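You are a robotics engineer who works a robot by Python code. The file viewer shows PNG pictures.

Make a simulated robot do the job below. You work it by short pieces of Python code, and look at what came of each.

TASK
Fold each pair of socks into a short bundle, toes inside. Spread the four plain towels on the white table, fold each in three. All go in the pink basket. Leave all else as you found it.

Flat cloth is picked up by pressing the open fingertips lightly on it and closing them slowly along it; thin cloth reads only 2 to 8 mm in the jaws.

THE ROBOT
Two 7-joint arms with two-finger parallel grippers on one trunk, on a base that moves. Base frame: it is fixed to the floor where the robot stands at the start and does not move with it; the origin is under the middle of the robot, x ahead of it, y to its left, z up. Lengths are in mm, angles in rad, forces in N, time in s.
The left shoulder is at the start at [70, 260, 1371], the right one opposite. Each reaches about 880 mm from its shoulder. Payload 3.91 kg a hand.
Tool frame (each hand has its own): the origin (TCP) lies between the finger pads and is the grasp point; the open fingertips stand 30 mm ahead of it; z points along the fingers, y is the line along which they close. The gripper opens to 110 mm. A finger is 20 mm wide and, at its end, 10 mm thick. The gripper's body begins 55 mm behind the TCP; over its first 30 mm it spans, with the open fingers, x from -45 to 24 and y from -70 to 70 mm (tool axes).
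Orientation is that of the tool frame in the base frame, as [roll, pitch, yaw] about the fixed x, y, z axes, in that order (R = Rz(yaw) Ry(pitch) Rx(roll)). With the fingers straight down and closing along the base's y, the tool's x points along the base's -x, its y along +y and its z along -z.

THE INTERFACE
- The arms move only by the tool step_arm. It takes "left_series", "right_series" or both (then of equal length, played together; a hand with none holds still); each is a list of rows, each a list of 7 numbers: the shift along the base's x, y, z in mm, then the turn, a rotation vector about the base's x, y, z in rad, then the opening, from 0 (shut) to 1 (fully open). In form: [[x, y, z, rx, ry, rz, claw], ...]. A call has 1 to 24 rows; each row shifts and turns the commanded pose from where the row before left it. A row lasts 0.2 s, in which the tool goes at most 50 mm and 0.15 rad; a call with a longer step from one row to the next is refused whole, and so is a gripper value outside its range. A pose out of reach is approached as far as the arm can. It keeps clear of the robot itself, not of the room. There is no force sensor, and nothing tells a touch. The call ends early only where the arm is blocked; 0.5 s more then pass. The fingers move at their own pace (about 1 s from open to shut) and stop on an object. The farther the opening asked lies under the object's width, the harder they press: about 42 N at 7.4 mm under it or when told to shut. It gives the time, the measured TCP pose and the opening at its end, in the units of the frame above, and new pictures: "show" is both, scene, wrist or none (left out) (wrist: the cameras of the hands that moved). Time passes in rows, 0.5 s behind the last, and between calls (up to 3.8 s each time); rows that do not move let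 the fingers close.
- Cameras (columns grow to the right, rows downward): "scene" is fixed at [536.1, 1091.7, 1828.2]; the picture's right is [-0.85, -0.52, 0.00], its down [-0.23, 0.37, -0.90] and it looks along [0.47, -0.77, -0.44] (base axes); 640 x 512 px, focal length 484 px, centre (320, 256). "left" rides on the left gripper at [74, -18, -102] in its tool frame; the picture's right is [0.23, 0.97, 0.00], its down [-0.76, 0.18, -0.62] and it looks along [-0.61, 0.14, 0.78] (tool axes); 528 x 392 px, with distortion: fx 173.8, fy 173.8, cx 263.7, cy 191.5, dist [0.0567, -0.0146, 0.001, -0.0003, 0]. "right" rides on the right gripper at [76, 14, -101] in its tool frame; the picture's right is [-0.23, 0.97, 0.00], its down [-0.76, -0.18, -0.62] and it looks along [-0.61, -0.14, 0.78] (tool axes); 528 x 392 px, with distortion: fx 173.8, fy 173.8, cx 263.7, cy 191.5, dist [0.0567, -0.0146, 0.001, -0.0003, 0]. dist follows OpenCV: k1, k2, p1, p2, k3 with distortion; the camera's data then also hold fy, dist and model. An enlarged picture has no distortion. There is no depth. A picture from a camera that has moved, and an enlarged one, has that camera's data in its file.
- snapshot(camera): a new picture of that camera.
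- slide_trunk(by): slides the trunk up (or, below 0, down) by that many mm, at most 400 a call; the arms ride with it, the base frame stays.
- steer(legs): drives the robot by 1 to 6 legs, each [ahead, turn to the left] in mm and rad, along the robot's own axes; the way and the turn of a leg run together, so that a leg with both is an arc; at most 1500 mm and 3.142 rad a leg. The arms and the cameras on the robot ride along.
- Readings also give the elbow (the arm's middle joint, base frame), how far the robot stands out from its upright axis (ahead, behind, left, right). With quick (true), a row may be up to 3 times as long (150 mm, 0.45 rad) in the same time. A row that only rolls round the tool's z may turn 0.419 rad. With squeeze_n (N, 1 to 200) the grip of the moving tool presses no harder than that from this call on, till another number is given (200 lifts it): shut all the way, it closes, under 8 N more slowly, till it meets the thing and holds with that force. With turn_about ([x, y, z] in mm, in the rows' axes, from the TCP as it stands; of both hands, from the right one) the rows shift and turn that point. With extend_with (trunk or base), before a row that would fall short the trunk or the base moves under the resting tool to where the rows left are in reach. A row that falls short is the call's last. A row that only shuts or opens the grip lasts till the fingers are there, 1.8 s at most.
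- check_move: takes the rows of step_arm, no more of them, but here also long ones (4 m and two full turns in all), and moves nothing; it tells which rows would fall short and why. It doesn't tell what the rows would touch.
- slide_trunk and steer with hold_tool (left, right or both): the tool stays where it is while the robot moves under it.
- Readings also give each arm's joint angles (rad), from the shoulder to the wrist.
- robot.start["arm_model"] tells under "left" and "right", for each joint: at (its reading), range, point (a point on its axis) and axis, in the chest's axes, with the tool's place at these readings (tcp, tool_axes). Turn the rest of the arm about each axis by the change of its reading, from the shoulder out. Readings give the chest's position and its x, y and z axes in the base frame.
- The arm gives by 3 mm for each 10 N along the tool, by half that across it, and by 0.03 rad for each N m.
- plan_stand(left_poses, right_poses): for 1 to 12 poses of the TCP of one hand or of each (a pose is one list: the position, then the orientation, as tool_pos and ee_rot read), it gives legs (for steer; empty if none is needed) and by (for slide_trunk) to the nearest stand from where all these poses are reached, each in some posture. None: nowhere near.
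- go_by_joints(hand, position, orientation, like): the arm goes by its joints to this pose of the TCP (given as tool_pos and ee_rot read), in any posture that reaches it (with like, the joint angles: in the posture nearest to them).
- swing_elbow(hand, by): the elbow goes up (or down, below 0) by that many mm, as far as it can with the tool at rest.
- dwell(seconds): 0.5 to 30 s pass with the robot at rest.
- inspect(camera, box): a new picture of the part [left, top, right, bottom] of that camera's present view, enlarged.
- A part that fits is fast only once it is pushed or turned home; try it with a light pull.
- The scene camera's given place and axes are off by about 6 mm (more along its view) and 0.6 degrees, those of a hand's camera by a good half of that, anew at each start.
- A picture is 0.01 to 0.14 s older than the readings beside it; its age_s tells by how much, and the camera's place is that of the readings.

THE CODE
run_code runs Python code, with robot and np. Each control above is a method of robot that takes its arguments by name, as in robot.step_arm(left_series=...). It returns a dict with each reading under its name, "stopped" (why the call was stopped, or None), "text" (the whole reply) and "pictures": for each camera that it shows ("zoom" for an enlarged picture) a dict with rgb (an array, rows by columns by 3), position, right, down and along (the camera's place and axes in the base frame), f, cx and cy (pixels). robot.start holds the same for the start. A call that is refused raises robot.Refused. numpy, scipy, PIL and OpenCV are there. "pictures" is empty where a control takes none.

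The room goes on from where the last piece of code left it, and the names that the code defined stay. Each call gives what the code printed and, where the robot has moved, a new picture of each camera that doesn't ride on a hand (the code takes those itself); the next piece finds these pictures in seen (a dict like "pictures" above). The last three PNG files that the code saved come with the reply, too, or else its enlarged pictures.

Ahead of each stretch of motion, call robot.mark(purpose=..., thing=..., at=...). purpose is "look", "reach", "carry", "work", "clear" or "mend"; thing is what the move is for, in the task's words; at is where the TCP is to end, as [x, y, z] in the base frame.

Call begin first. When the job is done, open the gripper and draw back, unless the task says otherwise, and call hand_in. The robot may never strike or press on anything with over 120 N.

Request:
begin()

```text
The code runs in /workdir/runs/start0.
time_s: 0.0
left_tool_pos: [500.3, 289.0, 843.3]
left_ee_rot: [3.142, 0.0, 3.142]
left_opening: 110.1
left_joint angles: [0.241, 0.014, 0.072, 1.503, -0.017, -1.744, -0.056]
left_elbow: [191.0, 268.0, 1011.0]
right_tool_pos: [455.7, -41.5, 913.9]
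right_ee_rot: [3.142, 0.002, 3.14]
right_opening: 110.1
right_joint angles: [0.279, -0.133, -0.536, 1.641, 0.086, -1.946, 0.471]
right_elbow: [198.0, -195.0, 1019.0]
trunk travel left (down, up): [-881.0, 59.0]
robot x, y, heading: [-0.8, -1.0, -0.0]
stands out: [540.0, 280.0, 360.0, 320.0]
chest position: [0.2, 0.1, 1370.5]
chest axes: [[1.0, 0.0, -0.0001], [0.0, 1.0, -0.0001], [0.0001, 0.0001, 1.0]]
at 0 s; pictures: scene
```

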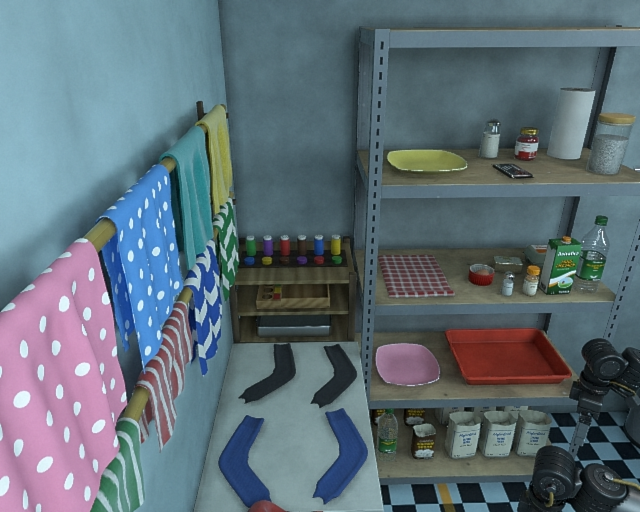

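```python
import json
from PIL import Image
print({k:(v if k!='pictures' else None) for k,v in robot.start.items()})
for c in ['scene','left','right']:
    r=robot.snapshot(camera=c)
    p=r['pictures'][c]
    print(c,{k:v for k,v in p.items() if k!='rgb'})
    im=Image.fromarray(p['rgb']); im=im.resize((im.width*2,im.height*2),Image.LANCZOS); im.save(f'{c}0.png')
```

```text
{'stopped': None, 'text': 'time_s: 0.0\nleft_tool_pos: [500.3, 289.0, 843.3]\nleft_ee_rot: [3.142, 0.0, 3.142]\nleft_opening: 110.1\nleft_joint angles: [0.241, 0.014, 0.072, 1.503, -0.017, -1.744, -0.056]\nleft_elbow: [191.0, 268.0, 1011.0]\nright_tool_pos: [455.7, -41.5, 913.9]\nright_ee_rot: [3.142, 0.002, 3.14]\nright_opening: 110.1\nright_joint angles: [0.279, -0.133, -0.536, 1.641, 0.086, -1.946, 0.471]\nright_elbow: [198.0, -195.0, 1019.0]\ntrunk travel left (down, up): [-881.0, 59.0]\nrobot x, y, heading: [-0.8, -1.0, -0.0]\nstands out: [540.0, 280.0, 360.0, 320.0]\nchest position: [0.2, 0.1, 1370.5]\nchest axes: [[1.0, 0.0, -0.0001], [0.0, 1.0, -0.0001], [0.0001, 0.0001, 1.0]]', 'time_s': 0.0, 'left_tool_pos': [500.3, 289.0, 843.3], 'left_ee_rot': [3.142, 0.0, 3.142], 'left_opening': 110.1, 'left_joint angles': [0.241, 0.014, 0.072, 1.503, -0.017, -1.744, -0.056], 'left_elbow': [191.0, 268.0, 1011.0], 'right_tool_pos': [455.7, -41.5, 913.9], 'right_ee_rot': [3.142, 0.002, 3.14], 'right_opening': 110.1, 'right_joint angles': [0.279, -0.133, -0.536, 1.641, 0.086, -1.946, 0.471], 'right_elbow': [198.0, -195.0, 1019.0], 'trunk travel left (down, up)': [-881.0, 59.0], 'robot x, y, heading': [-0.8, -1.0, -0.0], 'stands out': [540.0, 280.0, 360.0, 320.0], 'chest position': [0.2, 0.1, 1370.5], 'chest axes': [[1.0, 0.0, -0.0001], [0.0, 1.0, -0.0001], [0.0001, 0.0001, 1.0]], 'pictures': None, 'arm_model':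 {'left': {'at': [0.24155, 0.01449, 0.07086, 1.50186, -0.01745, -1.74376, -0.0555], 'range': [[-1.15192, 2.96706], [-0.40143, 2.56563], [-2.56563, 2.56563], [0.03491, 2.51327], [-1.46608, 1.46608], [-2.00713, 2.00713], [-3.00197, 3.00197]], 'point': [[69.8, 187.7, 0.1], [69.8, 260.0, 0.1], [97.0, 261.7, -110.1], [190.4, 267.7, -359.8], [423.7, 284.7, -350.4], [500.0, 288.9, -337.0], [500.0, 288.9, -392.0]], 'axis': [[0.0, -1.0, -0.0001], [0.9709, 0.0, 0.2394], [-0.2394, -0.0145, 0.9708], [0.0722, -0.9974, 0.0029], [-0.1721, -0.0096, 0.985], [0.055, -0.9985, -0.0001], [-0.0003, -0.0001, 1.0]], 'slides': [False, False, False, False, False, False, False], 'tcp': [500.1, 288.9, -527.0], 'tool_axes': [[-1.0, 0.0004, -0.0003], [0.0004, 1.0, 0.0001], [0.0003, 0.0001, -1.0]]}, 'right': {'at': [0.27838, -0.1323, -0.53564, 1.64043, 0.08535, -1.94604, 0.47141], 'range': [[-1.15192, 2.96706], [-0.40143, 2.56563], [-2.56563, 2.56563], [0.03491, 2.51327], [-1.46608, 1.46608], [-2.00713, 2.00713], [-3.00197, 3.00197]], 'point': [[69.8, -187.9, 0.1], [69.8, -260.3, 0.1], [100.8, -245.3, -108.1], [198.0, -194.6, -351.2], [390.9, -74.5, -294.9], [455.2, -41.8, -266.4], [455.3, -41.8, -321.4]], 'axis': [[0.0, -1.0, -0.0001], [-0.9615, 0.0, -0.275], [0.2726, 0.132, -0.953], [0.5219, -0.8525, 0.0312], [0.3281, 0.1669, -0.9298], [0.4529, -0.8916, -0.0002], [0.0014, 0.0009, -1.0]], 'slides': [False, False, False, False, False, False, False], 'tcp': [455.5, -41.6, -456.4], 'tool_axes': [[-1.0, 0.0014, -0.0014], [0.0014, 1.0, 0.0009], [0.0014, 0.0009, -1.0]]}}}
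scene {'position': array([ 536.1, 1091.7, 1828.2]), 'right': array([-0.8524, -0.5228,  0.    ]), 'down': array([-0.2282,  0.372 , -0.8997]), 'along': array([ 0.4704, -0.767 , -0.4365]), 'f': 484.2, 'cx': 320.0, 'cy': 256.0, 'age_s': 0.043}
left {'position': array([426.1, 270.3, 945.1]), 'right': array([-0.227 ,  0.9739,  0.    ]), 'down': array([0.7621, 0.1775, 0.6227]), 'along': array([ 0.6065,  0.1413, -0.7824]), 'f': 173.8, 'cx': 263.7, 'cy': 191.5, 'fy': 173.8, 'dist': array([ 0.0567, -0.0146,  0.001 , -0.0003,  0.    ]), 'model': 'radial', 'age_s': 0.053}
right {'position': array([ 380.3,  -26.9, 1013.5]), 'right': array([ 2.284e-01,  9.736e-01, -8.000e-04]), 'down': array([ 0.7616, -0.1782,  0.6232]), 'along': array([ 0.6066, -0.1429, -0.7821]), 'f': 173.8, 'cx': 263.7, 'cy': 191.5, 'fy': 173.8, 'dist': array([ 0.0567, -0.0146,  0.001 , -0.0003,  0.    ]), 'model': 'radial', 'age_s': 0.049}
at 0 s; pictures: scene0.png, left0.png, right0.png
```

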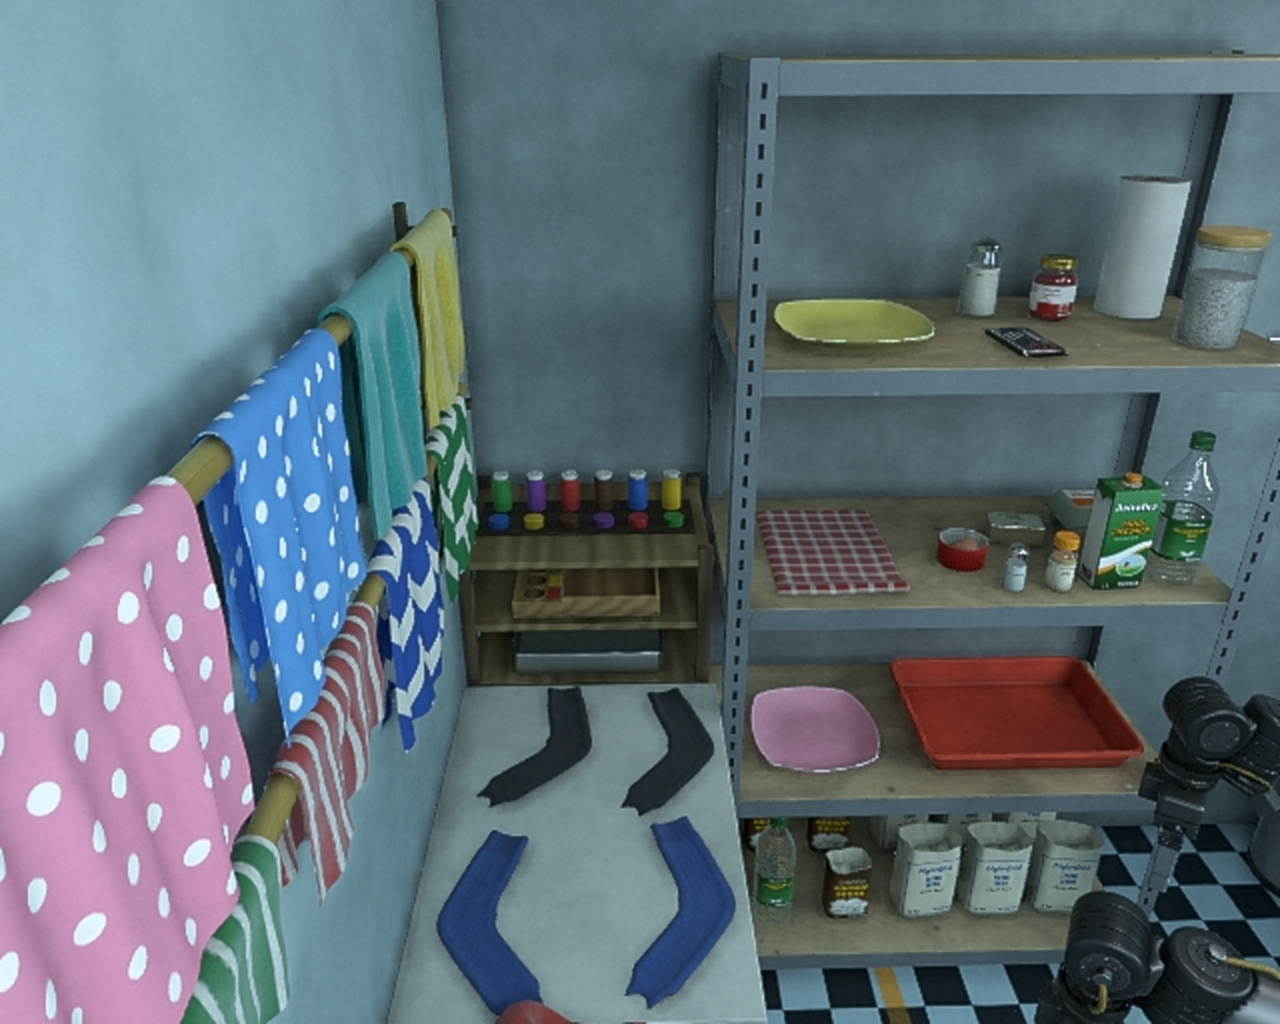

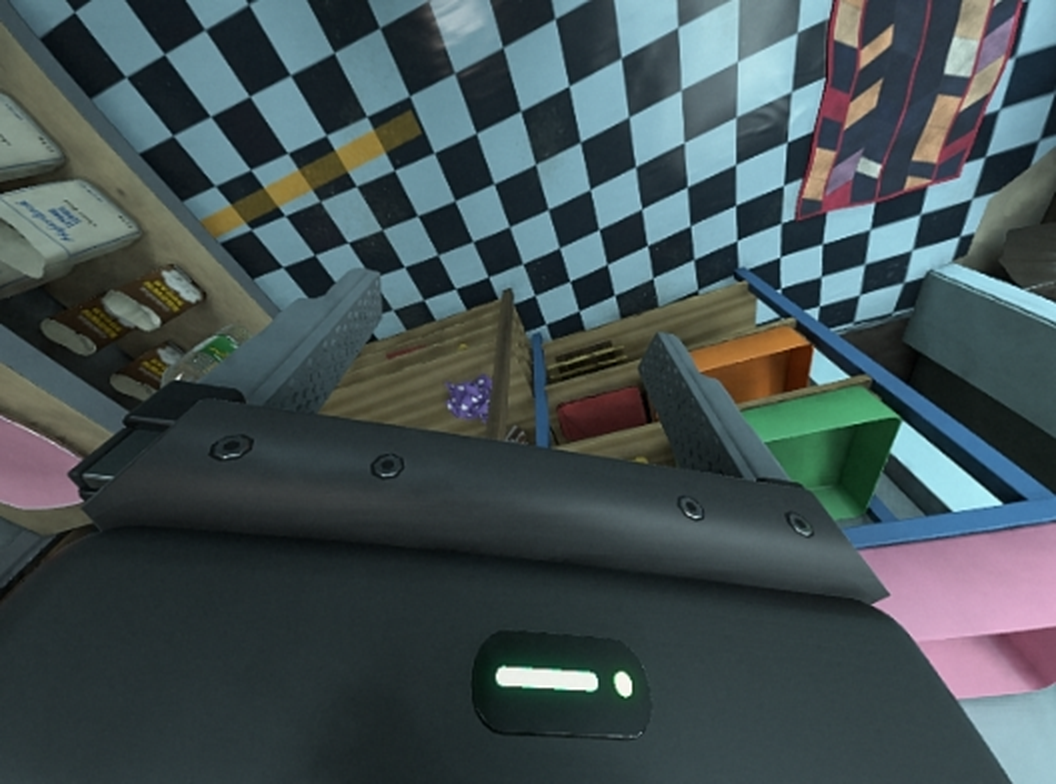

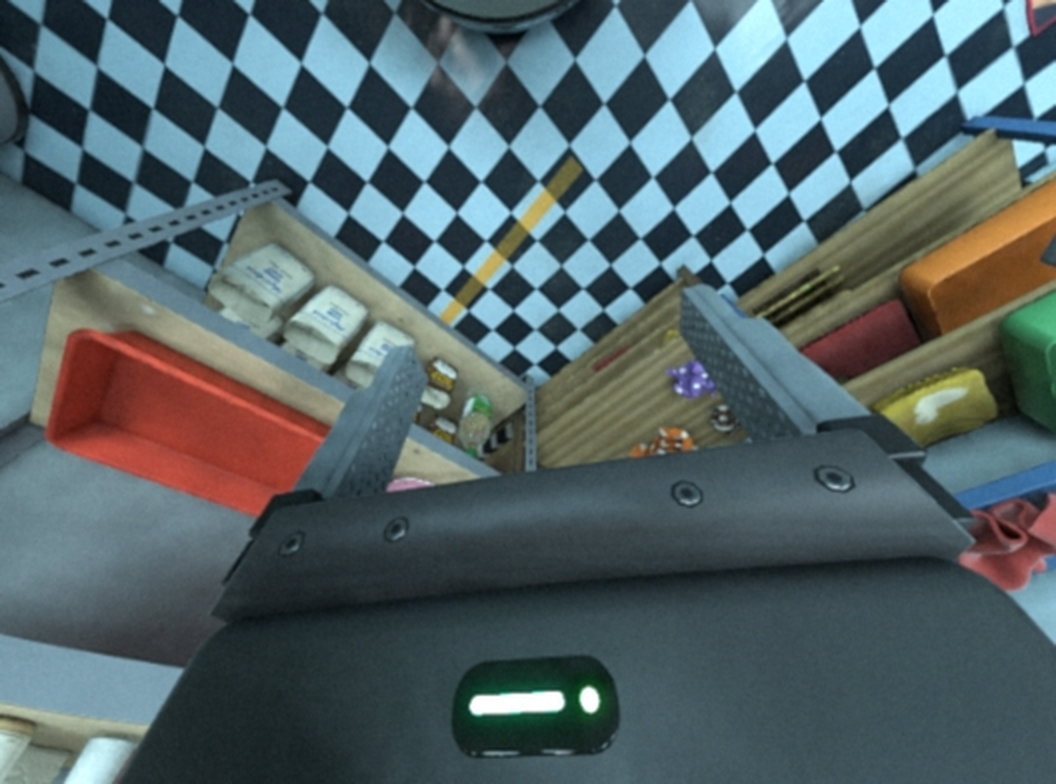

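```python
import os, cv2
print(os.getcwd(), os.listdir('.'))
def zoom(cam,box,name):
    r=robot.inspect(camera=cam,box=box)
    p=r['pictures']['zoom']
    Image.fromarray(p['rgb']).save(name)
    return p
z1=zoom('scene',[180,320,400,512],'z1.png')
print({k:v for k,v in z1.items() if k!='rgb'}, z1['rgb'].shape)
z2=zoom('scene',[100,80,300,400],'z2.png')
z3=zoom('left',[330,100,528,392],'z3.png')
print({k:v for k,v in z3.items() if k!='rgb'}, z3['rgb'].shape)
```

```text
/workdir/runs/start0 ['now.json', '.link', 'left0.png', '.new', '.mark', '.shown', 'right0.png', 'scene0.png', 'printed.txt', 'pics']
{'position': array([ 536.1, 1091.7, 1828.2]), 'right': array([-0.8524, -0.5228,  0.    ]), 'down': array([-0.2282,  0.372 , -0.8997]), 'along': array([ 0.4704, -0.767 , -0.4365]), 'f': 1291.3, 'cx': 400.0, 'cy': -170.7, 'age_s': 0.043} (512, 640, 3)
{'position': array([426.1, 270.3, 945.1]), 'right': array([-0.227 ,  0.9739,  0.    ]), 'down': array([0.7621, 0.1775, 0.6227]), 'along': array([ 0.6065,  0.1413, -0.7824]), 'f': 239.1, 'cx': 160.6, 'cy': 123.5, 'age_s': 0.053} (393, 528, 3)
at 0 s; pictures: z1.png, z2.png, z3.png
```

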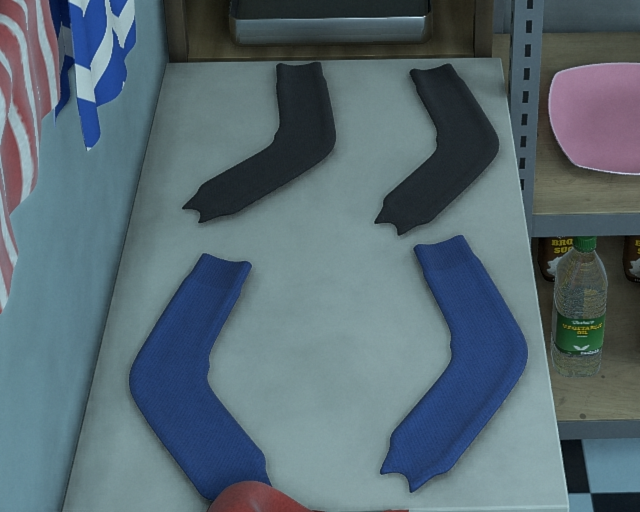

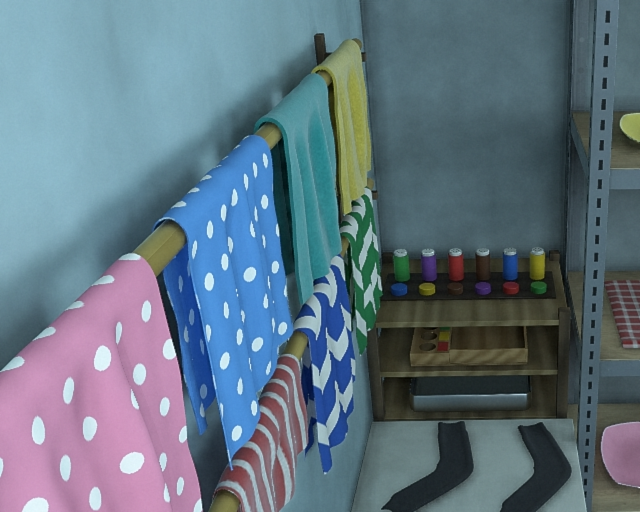

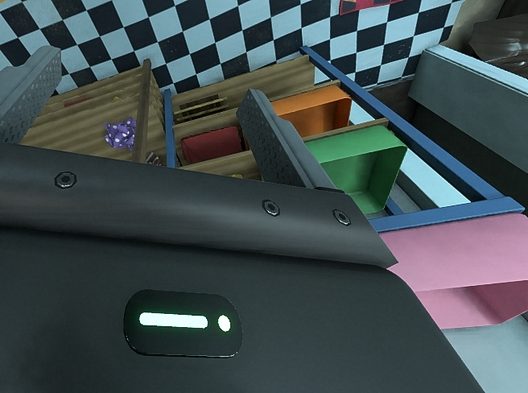

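```python
lib = r'''
import numpy as np, cv2
from PIL import Image, ImageDraw
from scipy.spatial.transform import Rotation as Rot
def ray(p,u,v):
    x=(u-p['cx'])/p['f']; y=(v-p['cy'])/p.get('fy',p['f'])
    if p.get('dist') is not None:
        K=np.array([[p['f'],0,p['cx']],[0,p.get('fy',p['f']),p['cy']],[0,0,1.]])
        q=cv2.undistortPointsIter(np.array([[[u,v]]],float),K,np.array(p['dist'],float),None,None,(3,100,1e-9))[0,0]
        x,y=q
    d=np.array(p['along'])+x*np.array(p['right'])+y*np.array(p['down'])
    return np.array(p['position'],float), d/np.linalg.norm(d)
def onz(p,u,v,z):
    o,d=ray(p,u,v); return o+d*(z-o[2])/d[2]
def proj(p,P):
    P=np.asarray(P,float); D=P-np.array(p['position'])
    z=D@np.array(p['along']); zz=np.where(z>1e-6,z,np.nan)
    x=D@np.array(p['right'])/zz; y=D@np.array(p['down'])/zz
    if p.get('dist') is not None:
        k1,k2,p1,p2,k3=p['dist']; r2=x*x+y*y
        r2=np.where(r2>4.2,np.nan,r2)
        k=1+k1*r2+k2*r2*r2+k3*r2**3
        x,y=x*k+2*p1*x*y+p2*(r2+2*x*x), y*k+p1*(r2+2*y*y)+2*p2*x*y
    return np.stack([p['cx']+p['f']*x,p['cy']+p.get('fy',p['f'])*y],-1)
def tri(*obs):
    A=np.zeros((3,3));b=np.zeros(3);rs=[]
    for p,u,v in obs:
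        o,d=ray(p,u,v);M=np.eye(3)-np.outer(d,d);A+=M;b+=M@o;rs.append((o,M))
    X=np.linalg.solve(A,b)
    return X,[round(float(np.linalg.norm(M@(X-o))),1) for o,M in rs]
def sample(p,P):
    uv=np.nan_to_num(proj(p,P),nan=-100).astype(np.float32)
    return cv2.remap(p['rgb'],uv[...,0],uv[...,1],cv2.INTER_CUBIC)
def virt(p,along,f=300,w=900,h=700,up=(0,0,1)):
    a=np.array(along,float);a/=np.linalg.norm(a);r=np.cross(a,up);r/=np.linalg.norm(r);d=np.cross(a,r)
    u,v=np.meshgrid(np.arange(w),np.arange(h))
    P=np.array(p['position'])+1000*(a+((u-w/2)/f)[...,None]*r+((v-h/2)/f)[...,None]*d)
    return dict(rgb=sample(p,P),position=np.array(p['position']),right=r,down=d,along=a,f=f,cx=w/2,cy=h/2)
def save(p,name,s=1):
    im=Image.fromarray(p['rgb'] if isinstance(p,dict) else p)
    if s!=1: im=im.resize((int(im.width*s),int(im.height*s)),Image.LANCZOS)
    im.save(name)
'''
open('lib.py','w').write(lib); exec(lib)
S0=robot.snapshot(camera='scene')['pictures']['scene']
L0=robot.snapshot(camera='left')['pictures']['left']
R0=robot.snapshot(camera='right')['pictures']['right']
save(virt(L0,[0.5,0.75,-0.55],f=350,w=1000,h=800),'a.png')
save(virt(R0,[0.8,0.3,-0.7],f=300,w=1200,h=800),'b.png')
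for uv in [(233,343),(195,512),(358,343),(383,512)]:
    print(uv,onz(S0,*uv,750))
```

```text
(233, 343) [ 1.58617815e+03 -1.04316487e+00  7.50000000e+02]
(195, 512) [1209.61045649  577.10637077  750.        ]
(358, 343) [1189.52269254 -244.32269801  750.        ]
(383, 512) [818.41272729 337.17421119 750.        ]
at 0 s; pictures: a.png, b.png
```

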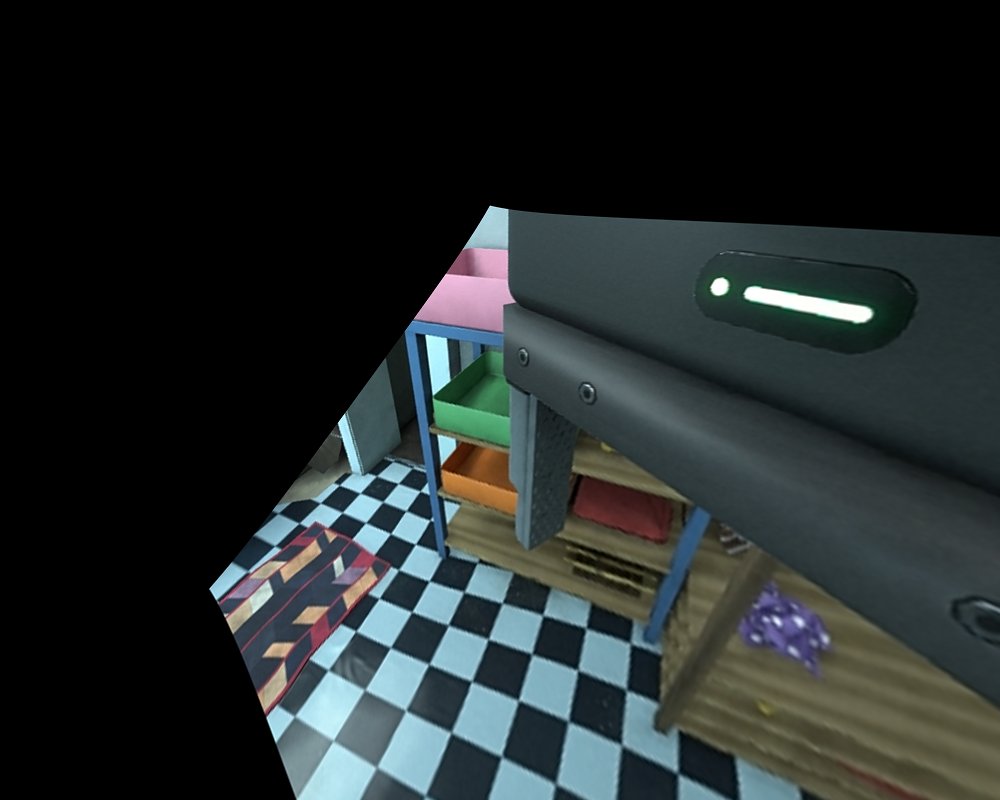

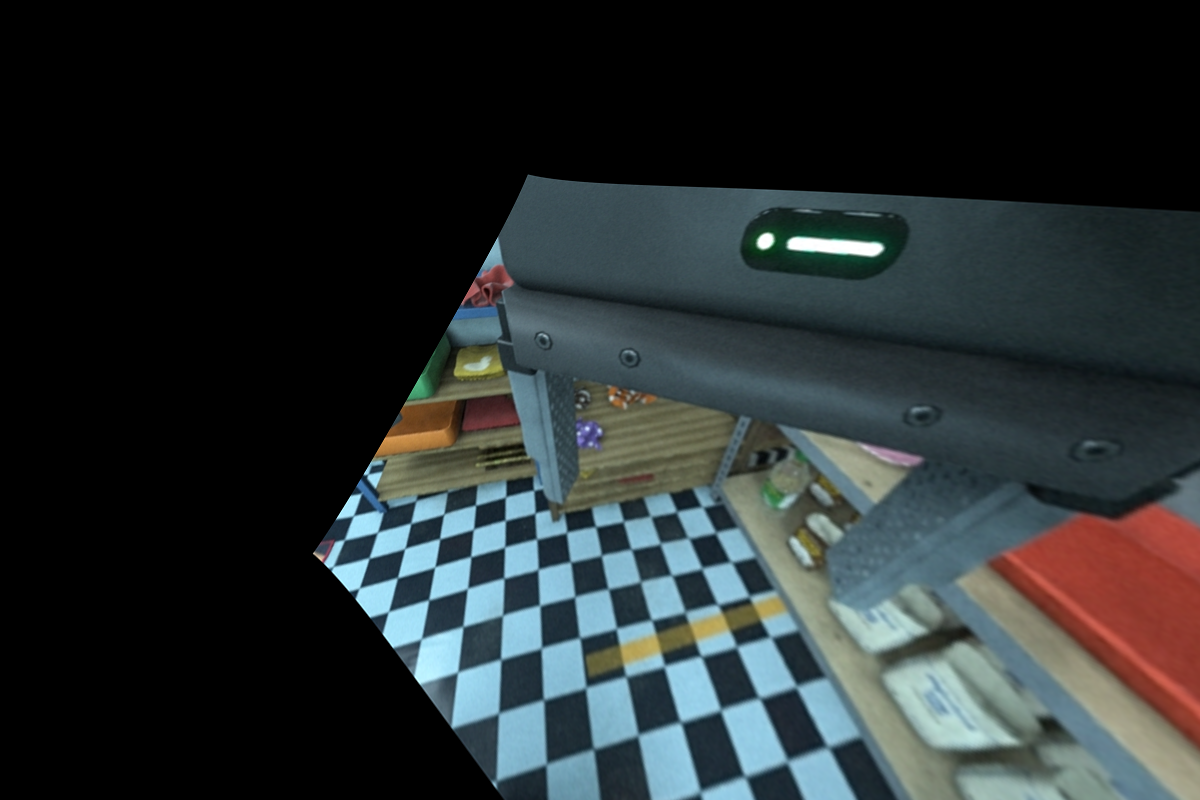

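```python
za=zoom('scene',[230,330,370,415],'z1.png')
zb=zoom('scene',[205,400,305,512],'z2.png')
zc=zoom('scene',[290,400,390,512],'z3.png')
```

```text
at 0 s; pictures: z1.png, z2.png, z3.png
```

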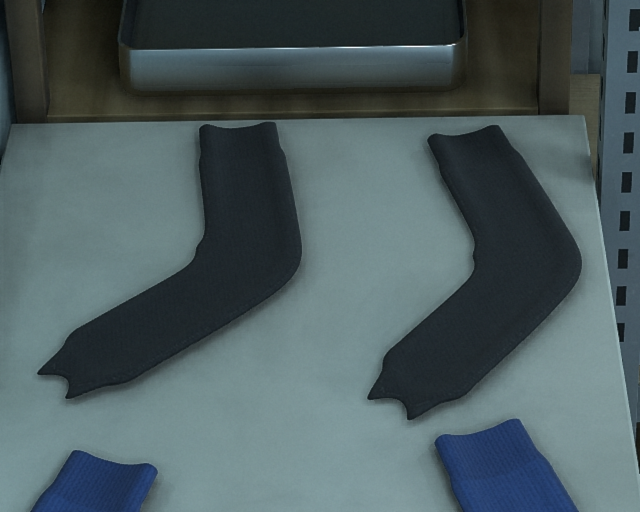

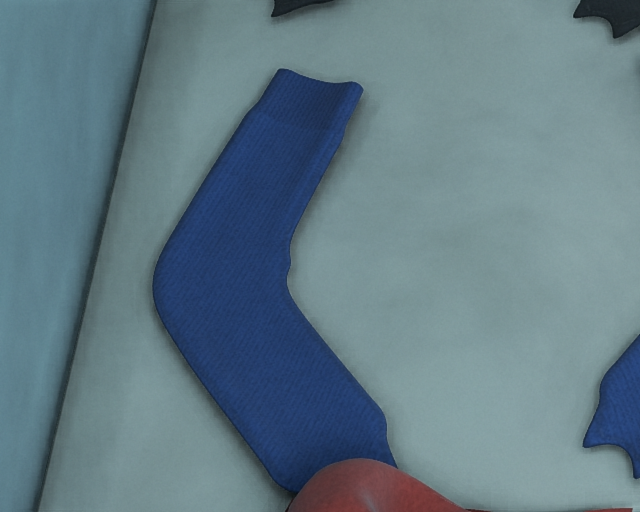

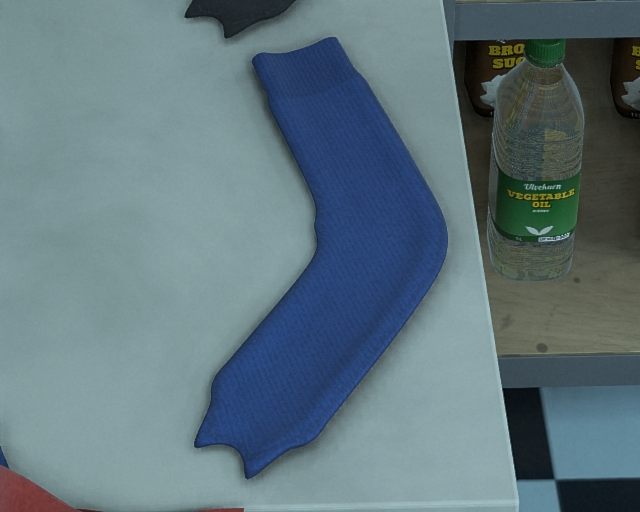

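```python
lib2 = r'''
TH=np.radians(32.7)
def RM():
    c,s=np.cos(TH),np.sin(TH); return np.array([[c,-s,0],[s,c,0],[0,0,1.]])
def W(p): return np.asarray(p,float)@RM().T   # room->base
def Q(p): return np.asarray(p,float)@RM()     # base->room
def ortho(p,z,a0,a1,b0,b1,s=1.0,grid=50,name=None,pts=None):
    # picture up = +a (to the wall), picture left = +b
    h=int((a1-a0)*s); w=int((b1-b0)*s)
    u,v=np.meshgrid(np.arange(w),np.arange(h))
    P=np.stack([a1-v/s,b1-u/s,np.full(u.shape,float(z))],-1)
    im=Image.fromarray(sample(p,W(P)))
    if grid:
        d=ImageDraw.Draw(im,'RGBA')
        for a in np.arange(np.ceil(a0/grid)*grid,a1,grid):
            y=(a1-a)*s; d.line([(0,y),(w,y)],fill=(255,255,0,60)); d.text((2,y-11),str(int(a)),fill=(255,255,0,255))
        for b in np.arange(np.ceil(b0/grid)*grid,b1,grid):
            x=(b1-b)*s; d.line([(x,0),(x,h)],fill=(255,255,0,60)); d.text((x+2,2),str(int(b)),fill=(255,255,0,255))
    if pts is not None:
        d=ImageDraw.Draw(im,'RGBA')
        for q in pts:
            x=(b1-q[1])*s;y=(a1-q[0])*s; d.ellipse([x-3,y-3,x+3,y+3],fill=(255,0,0,255))
    if name: im.save(name)
    return im
'''
open('lib2.py','w').write(lib2); exec(lib2)
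ortho(L0,0,-300,1500,-1000,1400,0.5,200,'a.png')
ortho(R0,0,-300,1500,-1400,1000,0.5,200,'b.png')
ortho(z1,750,800,1400,-950,-100,1.4,50,'c.png')
```

```text
at 0 s; pictures: a.png, b.png, c.png
```

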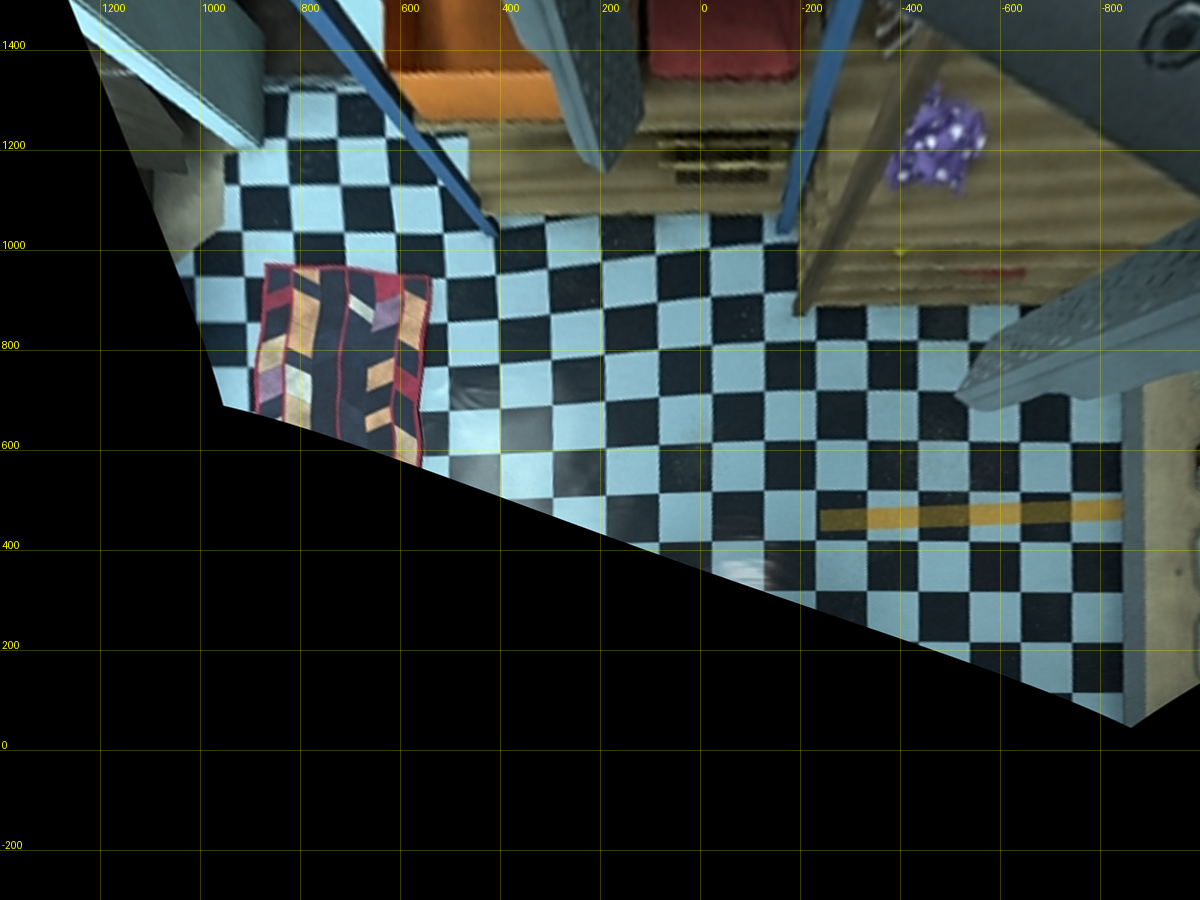

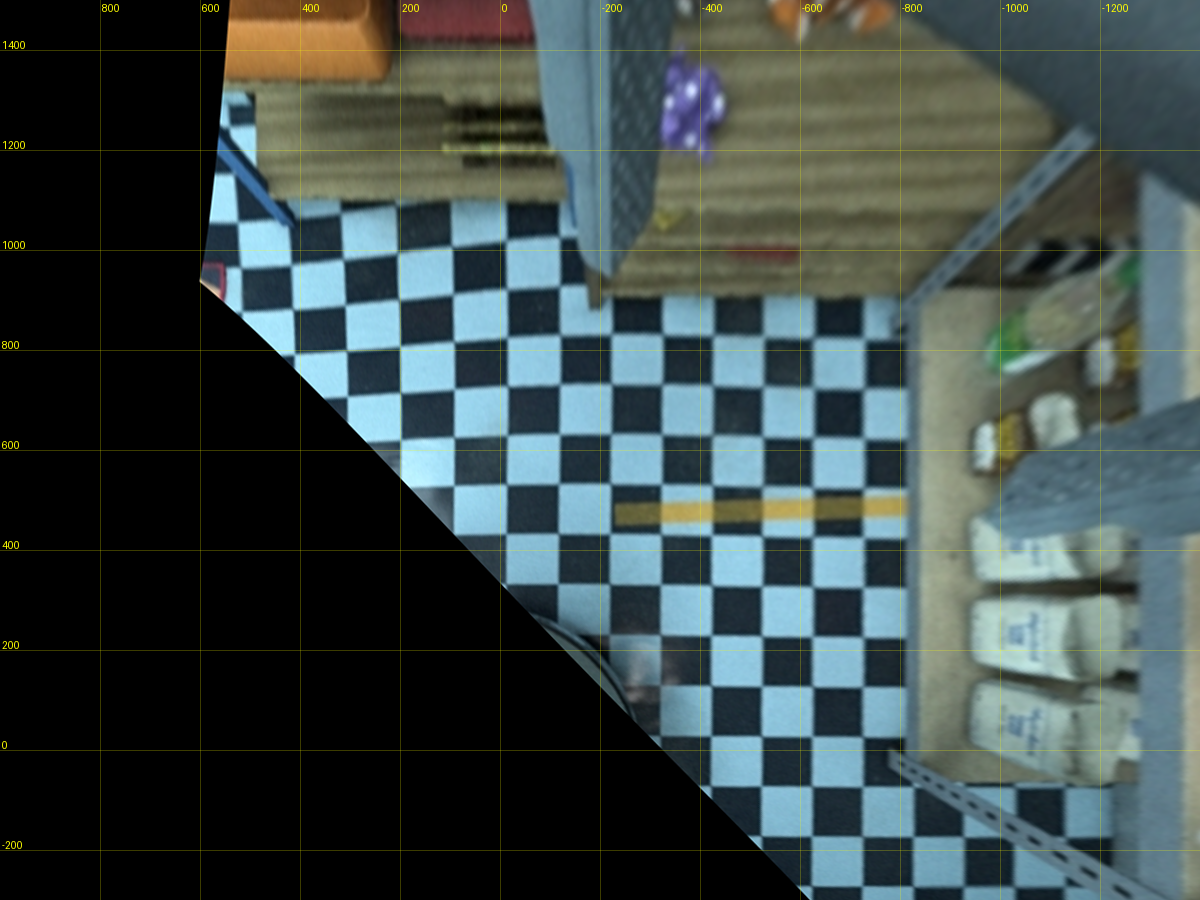

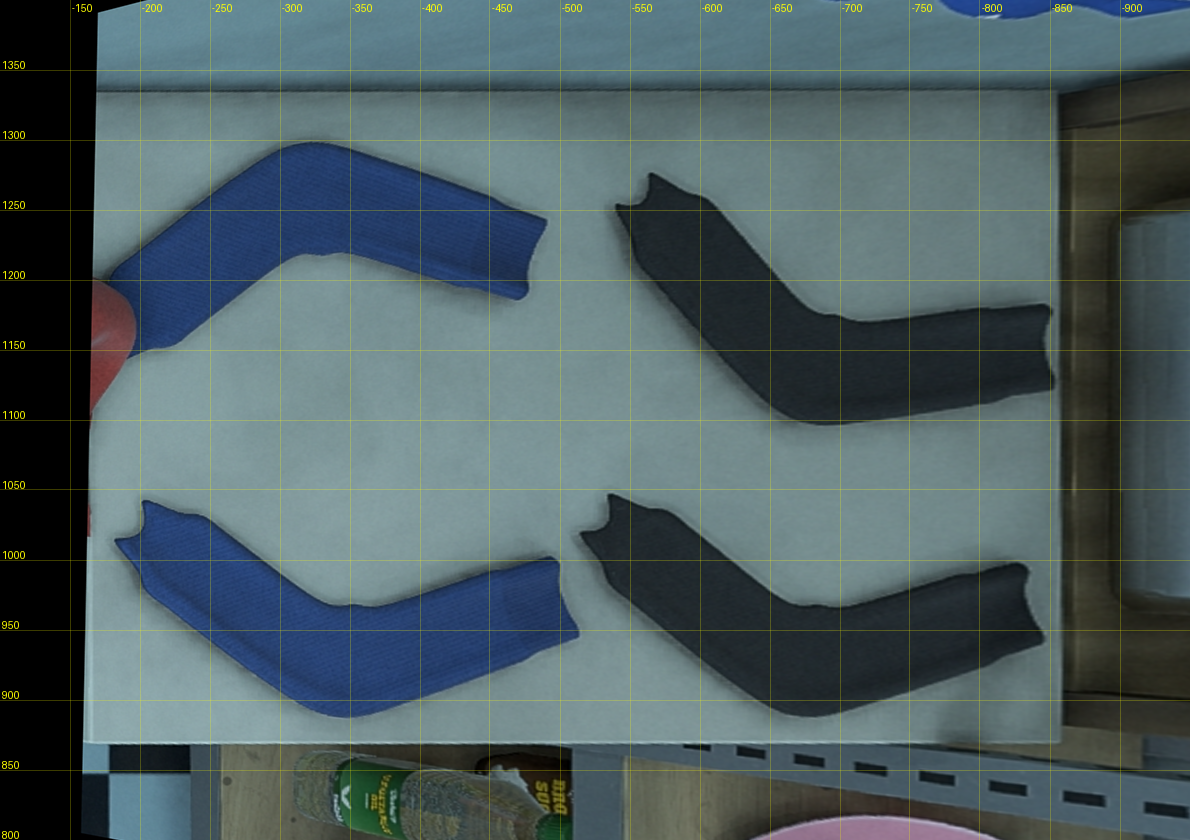

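```python
lib3 = r'''
from scipy.spatial.transform import Slerp
R00=np.diag([-1.,1,-1])
def ORI(yaw=0,tilt=0,spin=0,side=0):
    """room-frame orientation; yaw about vertical, tilt = fingers forward, side = fingers to the left, spin about the fingers (deg)"""
    return Rot.from_euler('z',yaw,degrees=True)*Rot.from_euler('y',-tilt,degrees=True)*Rot.from_euler('x',side,degrees=True)*Rot.from_euler('z',spin,degrees=True)*Rot.from_matrix(R00)
def RZ(): return Rot.from_euler('z',TH)
ST={}
CMD={}
LOG=[]
def upd(r,sync=()):
    for k,v in r.items():
        if k not in('pictures','text'): ST[k]=v
    for h in sync:
        p,R=meas(h); CMD[h]=[p,R,CMD[h][2] if h in CMD else 1.0]
def meas(h):
    return Q(ST[h+'_tool_pos']), RZ().inv()*Rot.from_euler('xyz',ST[h+'_ee_rot'])
def show(r=None):
    if r is not None and r.get('stopped'): print('STOPPED',r['stopped'])
    for h in('left','right'):
        p,R=meas(h); c=CMD[h]
        print(h,'pos',p.round(1),'err',(p-c[0]).round(1),'rerr %.3f'%(R*c[1].inv()).magnitude(),'open',ST[h+'_opening'],'elbow',Q(ST[h+'_elbow']).round(0),'q',ST[h+'_joint angles'])
    x,y,hd=ST['robot x, y, heading']
    print('t',ST['time_s'],'base',Q([x,y,0])[:2].round(0),'hd %.1f'%np.degrees(hd-TH),'chest z',ST['chest position'][2],'out',ST.get('stands out'))
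def poses(h,wps,start=None,v=45,w=0.135):
    """wps: list of dict(p,R,g,n,v). returns the list of poses, one per row"""
    p,R,g=start if start is not None else CMD[h]; out=[]
    for k in wps:
        p1=np.array(k.get('p',p),float); R1=k.get('R',R); g1=k.get('g',g)
        n=k.get('n') or max(1,int(np.ceil(max(np.linalg.norm(p1-p)/k.get('v',v),(R1*R.inv()).magnitude()/w)-1e-6)))
        sl=Slerp([0,1],Rot.concatenate([R,R1]))
        for i in range(1,n+1):
            f=i/n; out.append([p+(p1-p)*f,sl(f),(g+(g1-g)*f) if k.get('ramp') else g1])
        p,R,g=p1,R1,g1
    return out
def torows(h,ps,start=None):
    p,R,g=start if start is not None else CMD[h]; rows=[]
    for p1,R1,g1 in ps:
        rows.append([float(x) for x in list(W(p1-p))+list(W((R1*R.inv()).as_rotvec()))+[min(1,max(0,g1))]]); p,R=p1,R1
    return rows
def pad(P):
    n=max(len(v) for v in P.values())
    return {h:v+[v[-1]]*(n-len(v)) for h,v in P.items()},n
def check(left=None,right=None,full=False):
    P={h:v for h,v in(('left',left),('right',right)) if v}
    P,n=pad(P)
    if n>24:
        idx=np.unique(np.round(np.linspace(0,n-1,24)).astype(int)); P={h:[v[i] for i in idx] for h,v in P.items()}
    r=robot.check_move(**{h+'_series':torows(h,v) for h,v in P.items()})
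    print(r['text'][:1500]); return r
def play(left=None,right=None,quiet=False,**kw):
    P={h:v for h,v in(('left',left),('right',right)) if v}
    P,n=pad(P); nc=int(np.ceil(n/24)); m=int(np.ceil(n/nc))
    for i in range(0,n,m):
        r=robot.step_arm(**{h+'_series':torows(h,v[i:i+m]) for h,v in P.items()},**kw)
        upd(r); LOG.append(r['text'])
        for h,v in P.items(): CMD[h]=list(v[i:i+m][-1])
        if r.get('stopped'):
            print('STOPPED:',r['stopped']); show(); upd(r,sync=list(P)); raise RuntimeError('stopped')
    if not quiet: show()
    return r
def mark(purpose,thing,at): robot.mark(purpose=purpose,thing=thing,at=[float(round(x,1)) for x in W(at)])
def snap(c): return robot.snapshot(camera=c)['pictures'][c]
'''
open('lib3.py','w').write(lib3); exec(lib3)
upd(robot.start,sync=('left','right')); show()
pl=poses('left',[dict(p=Q([430,330,1380]),R=ORI(0,65))])
pr=poses('right',[dict(p=Q([450,-90,1200]),R=ORI(0,40))])
print(len(pl),len(pr))
r=check(pl,pr); print(r.keys())
```

```text
left pos [577.1 -27.1 843.3] err [0. 0. 0.] rerr 0.000 open 110.1 elbow [ 306.  122. 1011.] q [0.241, 0.014, 0.072, 1.503, -0.017, -1.744, -0.056]
right pos [ 361.1 -281.1  913.9] err [0. 0. 0.] rerr 0.000 open 110.1 elbow [  61. -271. 1019.] q [0.279, -0.133, -0.536, 1.641, 0.086, -1.946, 0.471]
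t 0.0 base [-1. -0.] hd -32.7 chest z 1370.5 out [540.0, 280.0, 360.0, 320.0]
13 7
left hand would fall short: row 2, 3, 4, 5, 6, 7, 8, 9, 10, 11, 12, 13 (row 2: the arm would meet the robot's body; short by 30.0 mm and 0.07 rad; the last pose is in reach with the trunk moved by -500.0 mm; with extend_with the robot looks for a place from which the rows are in reach)
right hand would fall short: row 2, 3, 4, 5, 6, 7 (row 2: joint 6 at its end (1 is at the shoulder); short by 22.0 mm and 0.07 rad; another posture of the arm reaches the last pose; with extend_with the robot looks for a place from which the rows are in reach)
dict_keys(['stopped', 'text', 'left hand would fall short', 'right hand would fall short', 'pictures'])
at 0 s; pictures: scene
```

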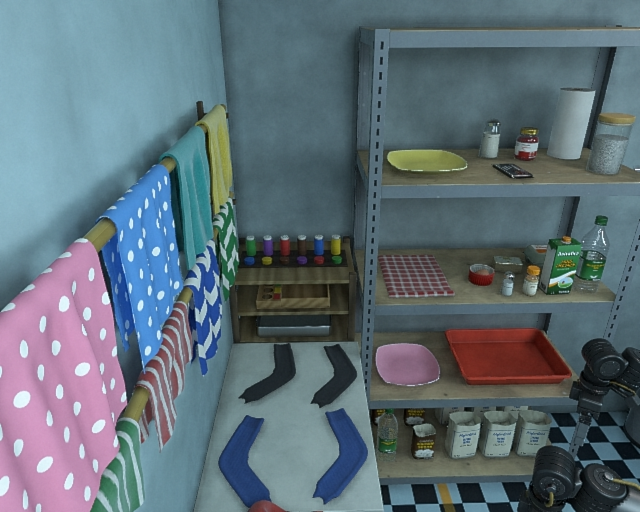

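```python
lib4 = r'''
from scipy.optimize import least_squares
AM=robot.start['arm_model']
def fk(h,q):
    m=AM[h]; R=np.eye(3); t=np.zeros(3); pts=[]
    for i in range(7):
        ax=np.array(m['axis'][i]); ax=ax/np.linalg.norm(ax); pt=np.array(m['point'][i])
        pts.append(R@pt+t)
        a=q[i]-m['at'][i]; K=np.array([[0,-ax[2],ax[1]],[ax[2],0,-ax[0]],[-ax[1],ax[0],0]])
        Ri=np.eye(3)+np.sin(a)*K+(1-np.cos(a))*K@K
        t=R@(pt-Ri@pt)+t; R=R@Ri
    return R@np.array(m['tcp'])+t, R@np.array(m['tool_axes']).T, pts
def stand():
    x,y,hd=ST['robot x, y, heading']; c=Q(ST['chest position']); return (c[0],c[1],np.degrees(hd-TH),c[2])
def ik(h,p,R,st=None,q0=None,wq=2.0):
    a,b,hd,z=st or stand(); C=Rot.from_euler('z',hd,degrees=True)
    pc=C.inv().apply(np.array(p,float)-[a,b,z]); Rc=(C.inv()*R).as_matrix()
    rg=np.array(AM[h]['range']); q0=np.clip(np.array(q0 if q0 is not None else ST[h+'_joint angles'],float),rg[:,0]+.031,rg[:,1]-.031)
    def f(q):
        P,M,_=fk(h,q); return np.r_[P-pc,200*Rot.from_matrix(M@Rc.T).as_rotvec(),wq*(q-q0)]
    s=least_squares(f,q0,bounds=(rg[:,0]+.03,rg[:,1]-.03)); e=f(s.x)
    pts=fk(h,s.x)[2]
    return s.x,np.linalg.norm(e[:6]),C.apply(pts[3])+[a,b,z],C.apply(pts[5])+[a,b,z]
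def ikpath(h,ps,st=None,q0=None,verbose=True):
    q=q0; worst=0; out=[]
    for i,(p,R,g) in enumerate(ps):
        q,e,el,wr=ik(h,p,R,st,q); worst=max(worst,e); out.append((q,e,el,wr))
        if verbose: print(i,np.round(p),'e %.1f'%e,q.round(2),'elb',el.round())
    return out
'''
open('lib4.py','w').write(lib4); exec(lib4)
pl=poses('left',[dict(p=Q([530,330,950]),R=ORI(-15,40)),dict(p=Q([560,380,1330]),R=ORI(0,68))])
pr=poses('right',[dict(p=Q([540,-60,980]),R=ORI(-20,30)),dict(p=Q([570,-90,1130]),R=ORI(-5,42))])
print(len(pl),len(pr))
r=check(pl,pr)
ikpath('left',pl[::2]);ikpath('right',pr[::2]);
```

```text
15 9
right hand would fall short: row 9 (row 9: the arm would meet the robot's body; short by 27.0 mm and 0.052 rad; another posture of the arm reaches the last pose; with extend_with the robot looks for a place from which the rows are in reach)
0 [585. -24. 861.] e 0.0 [ 0.2   0.03  0.06  1.61  0.   -1.7  -0.02] elb [ 295.  134. 1006.]
1 [601. -18. 897.] e 0.0 [ 0.13  0.08  0.01  1.78  0.06 -1.57  0.08] elb [ 282.  163. 1001.]
2 [616. -12. 932.] e 0.0 [ 0.08  0.21 -0.14  1.9   0.19 -1.42  0.24] elb [ 291.  213. 1004.]
3 [630.  -6. 992.] e 0.1 [ 0.16  0.51 -0.45  2.03  0.35 -1.44  0.54] elb [ 361.  281. 1042.]
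4 [ 642.   -0. 1077.] e 0.1 [ 0.33  0.68 -0.57  2.18  0.24 -1.61  0.83] elb [ 426.  304. 1092.]
5 [ 653.    6. 1161.] e 0.0 [ 0.49  0.73 -0.57  2.27  0.16 -1.77  0.91] elb [ 464.  295. 1123.]
6 [ 665.   11. 1246.] e 0.0 [ 0.66  0.73 -0.54  2.31  0.11 -1.91  0.89] elb [ 498.  273. 1155.]
7 [ 677.   17. 1330.] e 5.1 [ 0.83  0.72 -0.5   2.3   0.06 -1.98  0.86] elb [ 526.  253. 1191.]
0 [ 373. -293.  927.] e 0.0 [ 0.29 -0.1  -0.55  1.69  0.07 -1.89  0.46] elb [  59. -282. 1019.]
1 [ 398. -318.  954.] e 0.0 [ 0.31 -0.05 -0.57  1.77  0.03 -1.76  0.42] elb [  54. -303. 1019.]
2 [ 422. -342.  980.] e 0.0 [ 0.32  0.01 -0.57  1.82 -0.01 -1.59  0.37] elb [  48. -324. 1020.]
3 [ 427. -363. 1055.] e 0.0 [ 0.32 -0.13 -0.33  1.96 -0.04 -1.68  0.04] elb [  72. -287. 1025.]
4 [ 431. -384. 1130.] e 0.0 [ 0.4  -0.3  -0.11  2.05 -0.   -1.79 -0.35] elb [ 122. -251. 1050.]
at 0 s; pictures: scene
```

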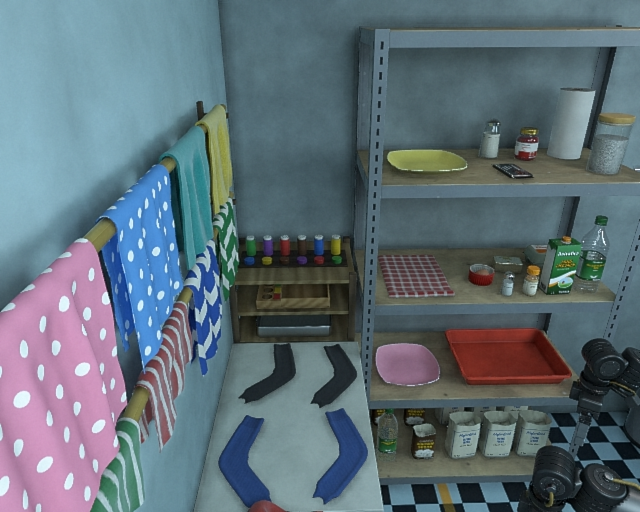

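```python
pl=poses('left',[dict(p=Q([530,330,950]),R=ORI(-15,40)),dict(p=Q([560,380,1280]),R=ORI(0,68))])
mark('look','towels and pink basket',pl[-1][0])
play(left=pl)
L1=snap('left')
save(virt(L1,W([1,0,-0.05]),f=450,w=1300,h=900),'a.png')
```

```text
left pos [ 677.    17.4 1280.2] err [0.5 0.2 0.2] rerr 0.005 open 110.1 elbow [ 525.  294. 1212.] q [0.848, 0.853, -0.764, 2.3, 0.169, -1.916, 1.03]
right pos [ 361.2 -281.3  913.7] err [ 0.1 -0.2 -0.2] rerr 0.000 open 110.1 elbow [  61. -271. 1019.] q [0.279, -0.133, -0.536, 1.639, 0.086, -1.946, 0.471]
t 3.3 base [-1. -0.] hd -32.7 chest z 1370.5 out [620.0, 280.0, 610.0, 320.0]
at 3 s; pictures: scene, a.png
```

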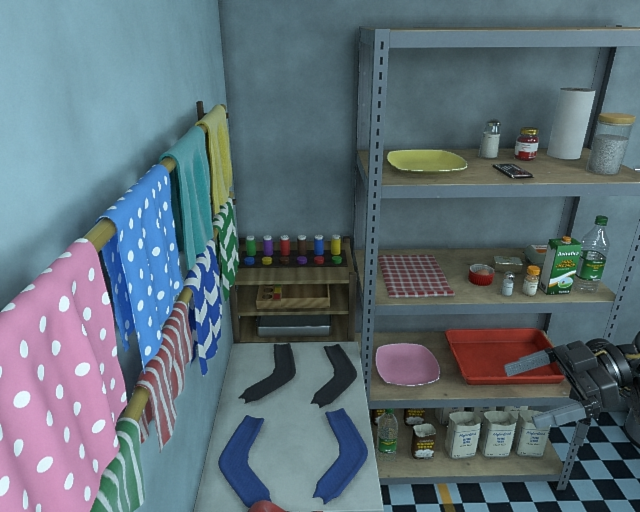

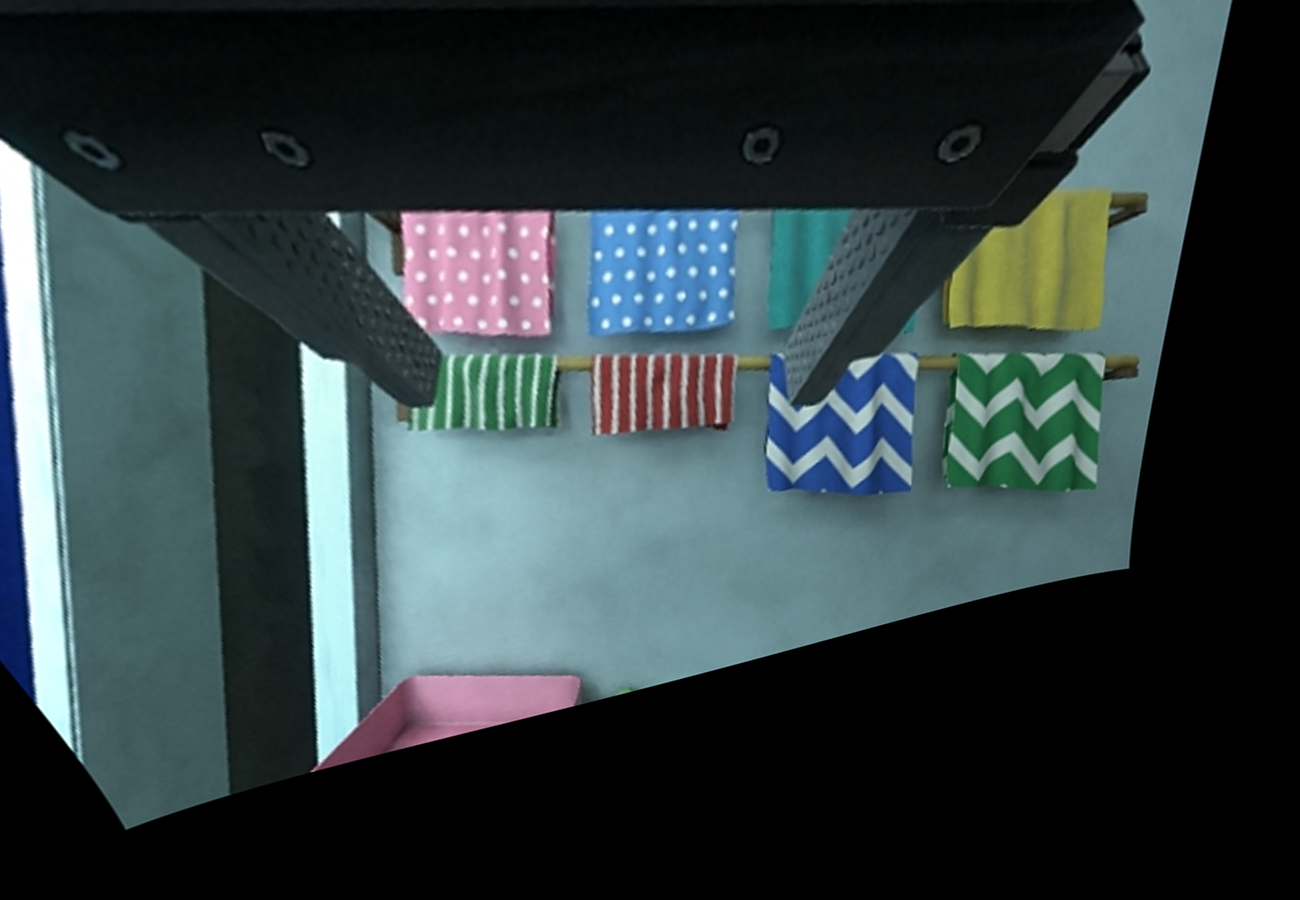

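```python
lib5 = r'''
def zoomat(cam,pic,P,half,name=None):
    uv=proj(pic,W(P)); H,Wd=pic['rgb'].shape[:2]
    box=[max(0,uv[0]-half),max(0,uv[1]-half*0.75),min(Wd,uv[0]+half),min(H,uv[1]+half*0.75)]
    p=robot.inspect(camera=cam,box=[int(round(x)) for x in box])['pictures']['zoom']
    if name: save(p,name)
    return p
def hires(cam,nx=3,ny=2,box=None):
    """tiles of enlarged pictures"""
    box=box or ([0,0,640,512] if cam=='scene' else [0,0,528,260])
    T=[]
    xs=np.linspace(box[0],box[2],nx+1); ys=np.linspace(box[1],box[3],ny+1)
    Wd,H=(640,512) if cam=='scene' else (528,392)
    for i in range(nx):
        for j in range(ny):
            b=[max(0,xs[i]-6),max(0,ys[j]-6),min(Wd,xs[i+1]+6),min(H,ys[j+1]+6)]
            T.append(robot.inspect(camera=cam,box=[int(x) for x in b])['pictures']['zoom'])
    return T
def sample(p,P):
    if isinstance(p,dict):
        uv=np.nan_to_num(proj(p,P),nan=-100).astype(np.float32)
        out=cv2.remap(p['rgb'],uv[...,0],uv[...,1],cv2.INTER_CUBIC); ts=p.get('tiles',[])
    for t in sorted(ts,key=lambda t:t['f']):
        uv=np.nan_to_num(proj(t,P),nan=-100).astype(np.float32); h,w=t['rgb'].shape[:2]
        m=(uv[...,0]>2)&(uv[...,0]<w-3)&(uv[...,1]>2)&(uv[...,1]<h-3)
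        o=cv2.remap(t['rgb'],uv[...,0],uv[...,1],cv2.INTER_CUBIC); out[m]=o[m]
    return out
def hsnap(cam,nx=3,ny=2,box=None):
    p=snap(cam)
    if cam=='scene' and box is None: box=[190,300,400,512]; nx=ny=2
    p['tiles']=hires(cam,nx,ny,box); return p
'''
open('lib5.py','w').write(lib5); exec(lib5)
L1=hsnap('left',4,2)
V1=virt(L1,W([1,0,0]),f=900,w=1500,h=900); 
# shift so that the towels are centred
V1=virt(L1,W([1,-0.55,0.2]),f=1300,w=1200,h=1000); save(V1,'a.png')
S1=hsnap('scene',2,3,[140,80,260,400])
V2=virt(S1,ray(S1,205,200)[1],f=1900,w=700,h=1000); save(V2,'b.png')
```

```text
at 3 s; pictures: a.png, b.png
```

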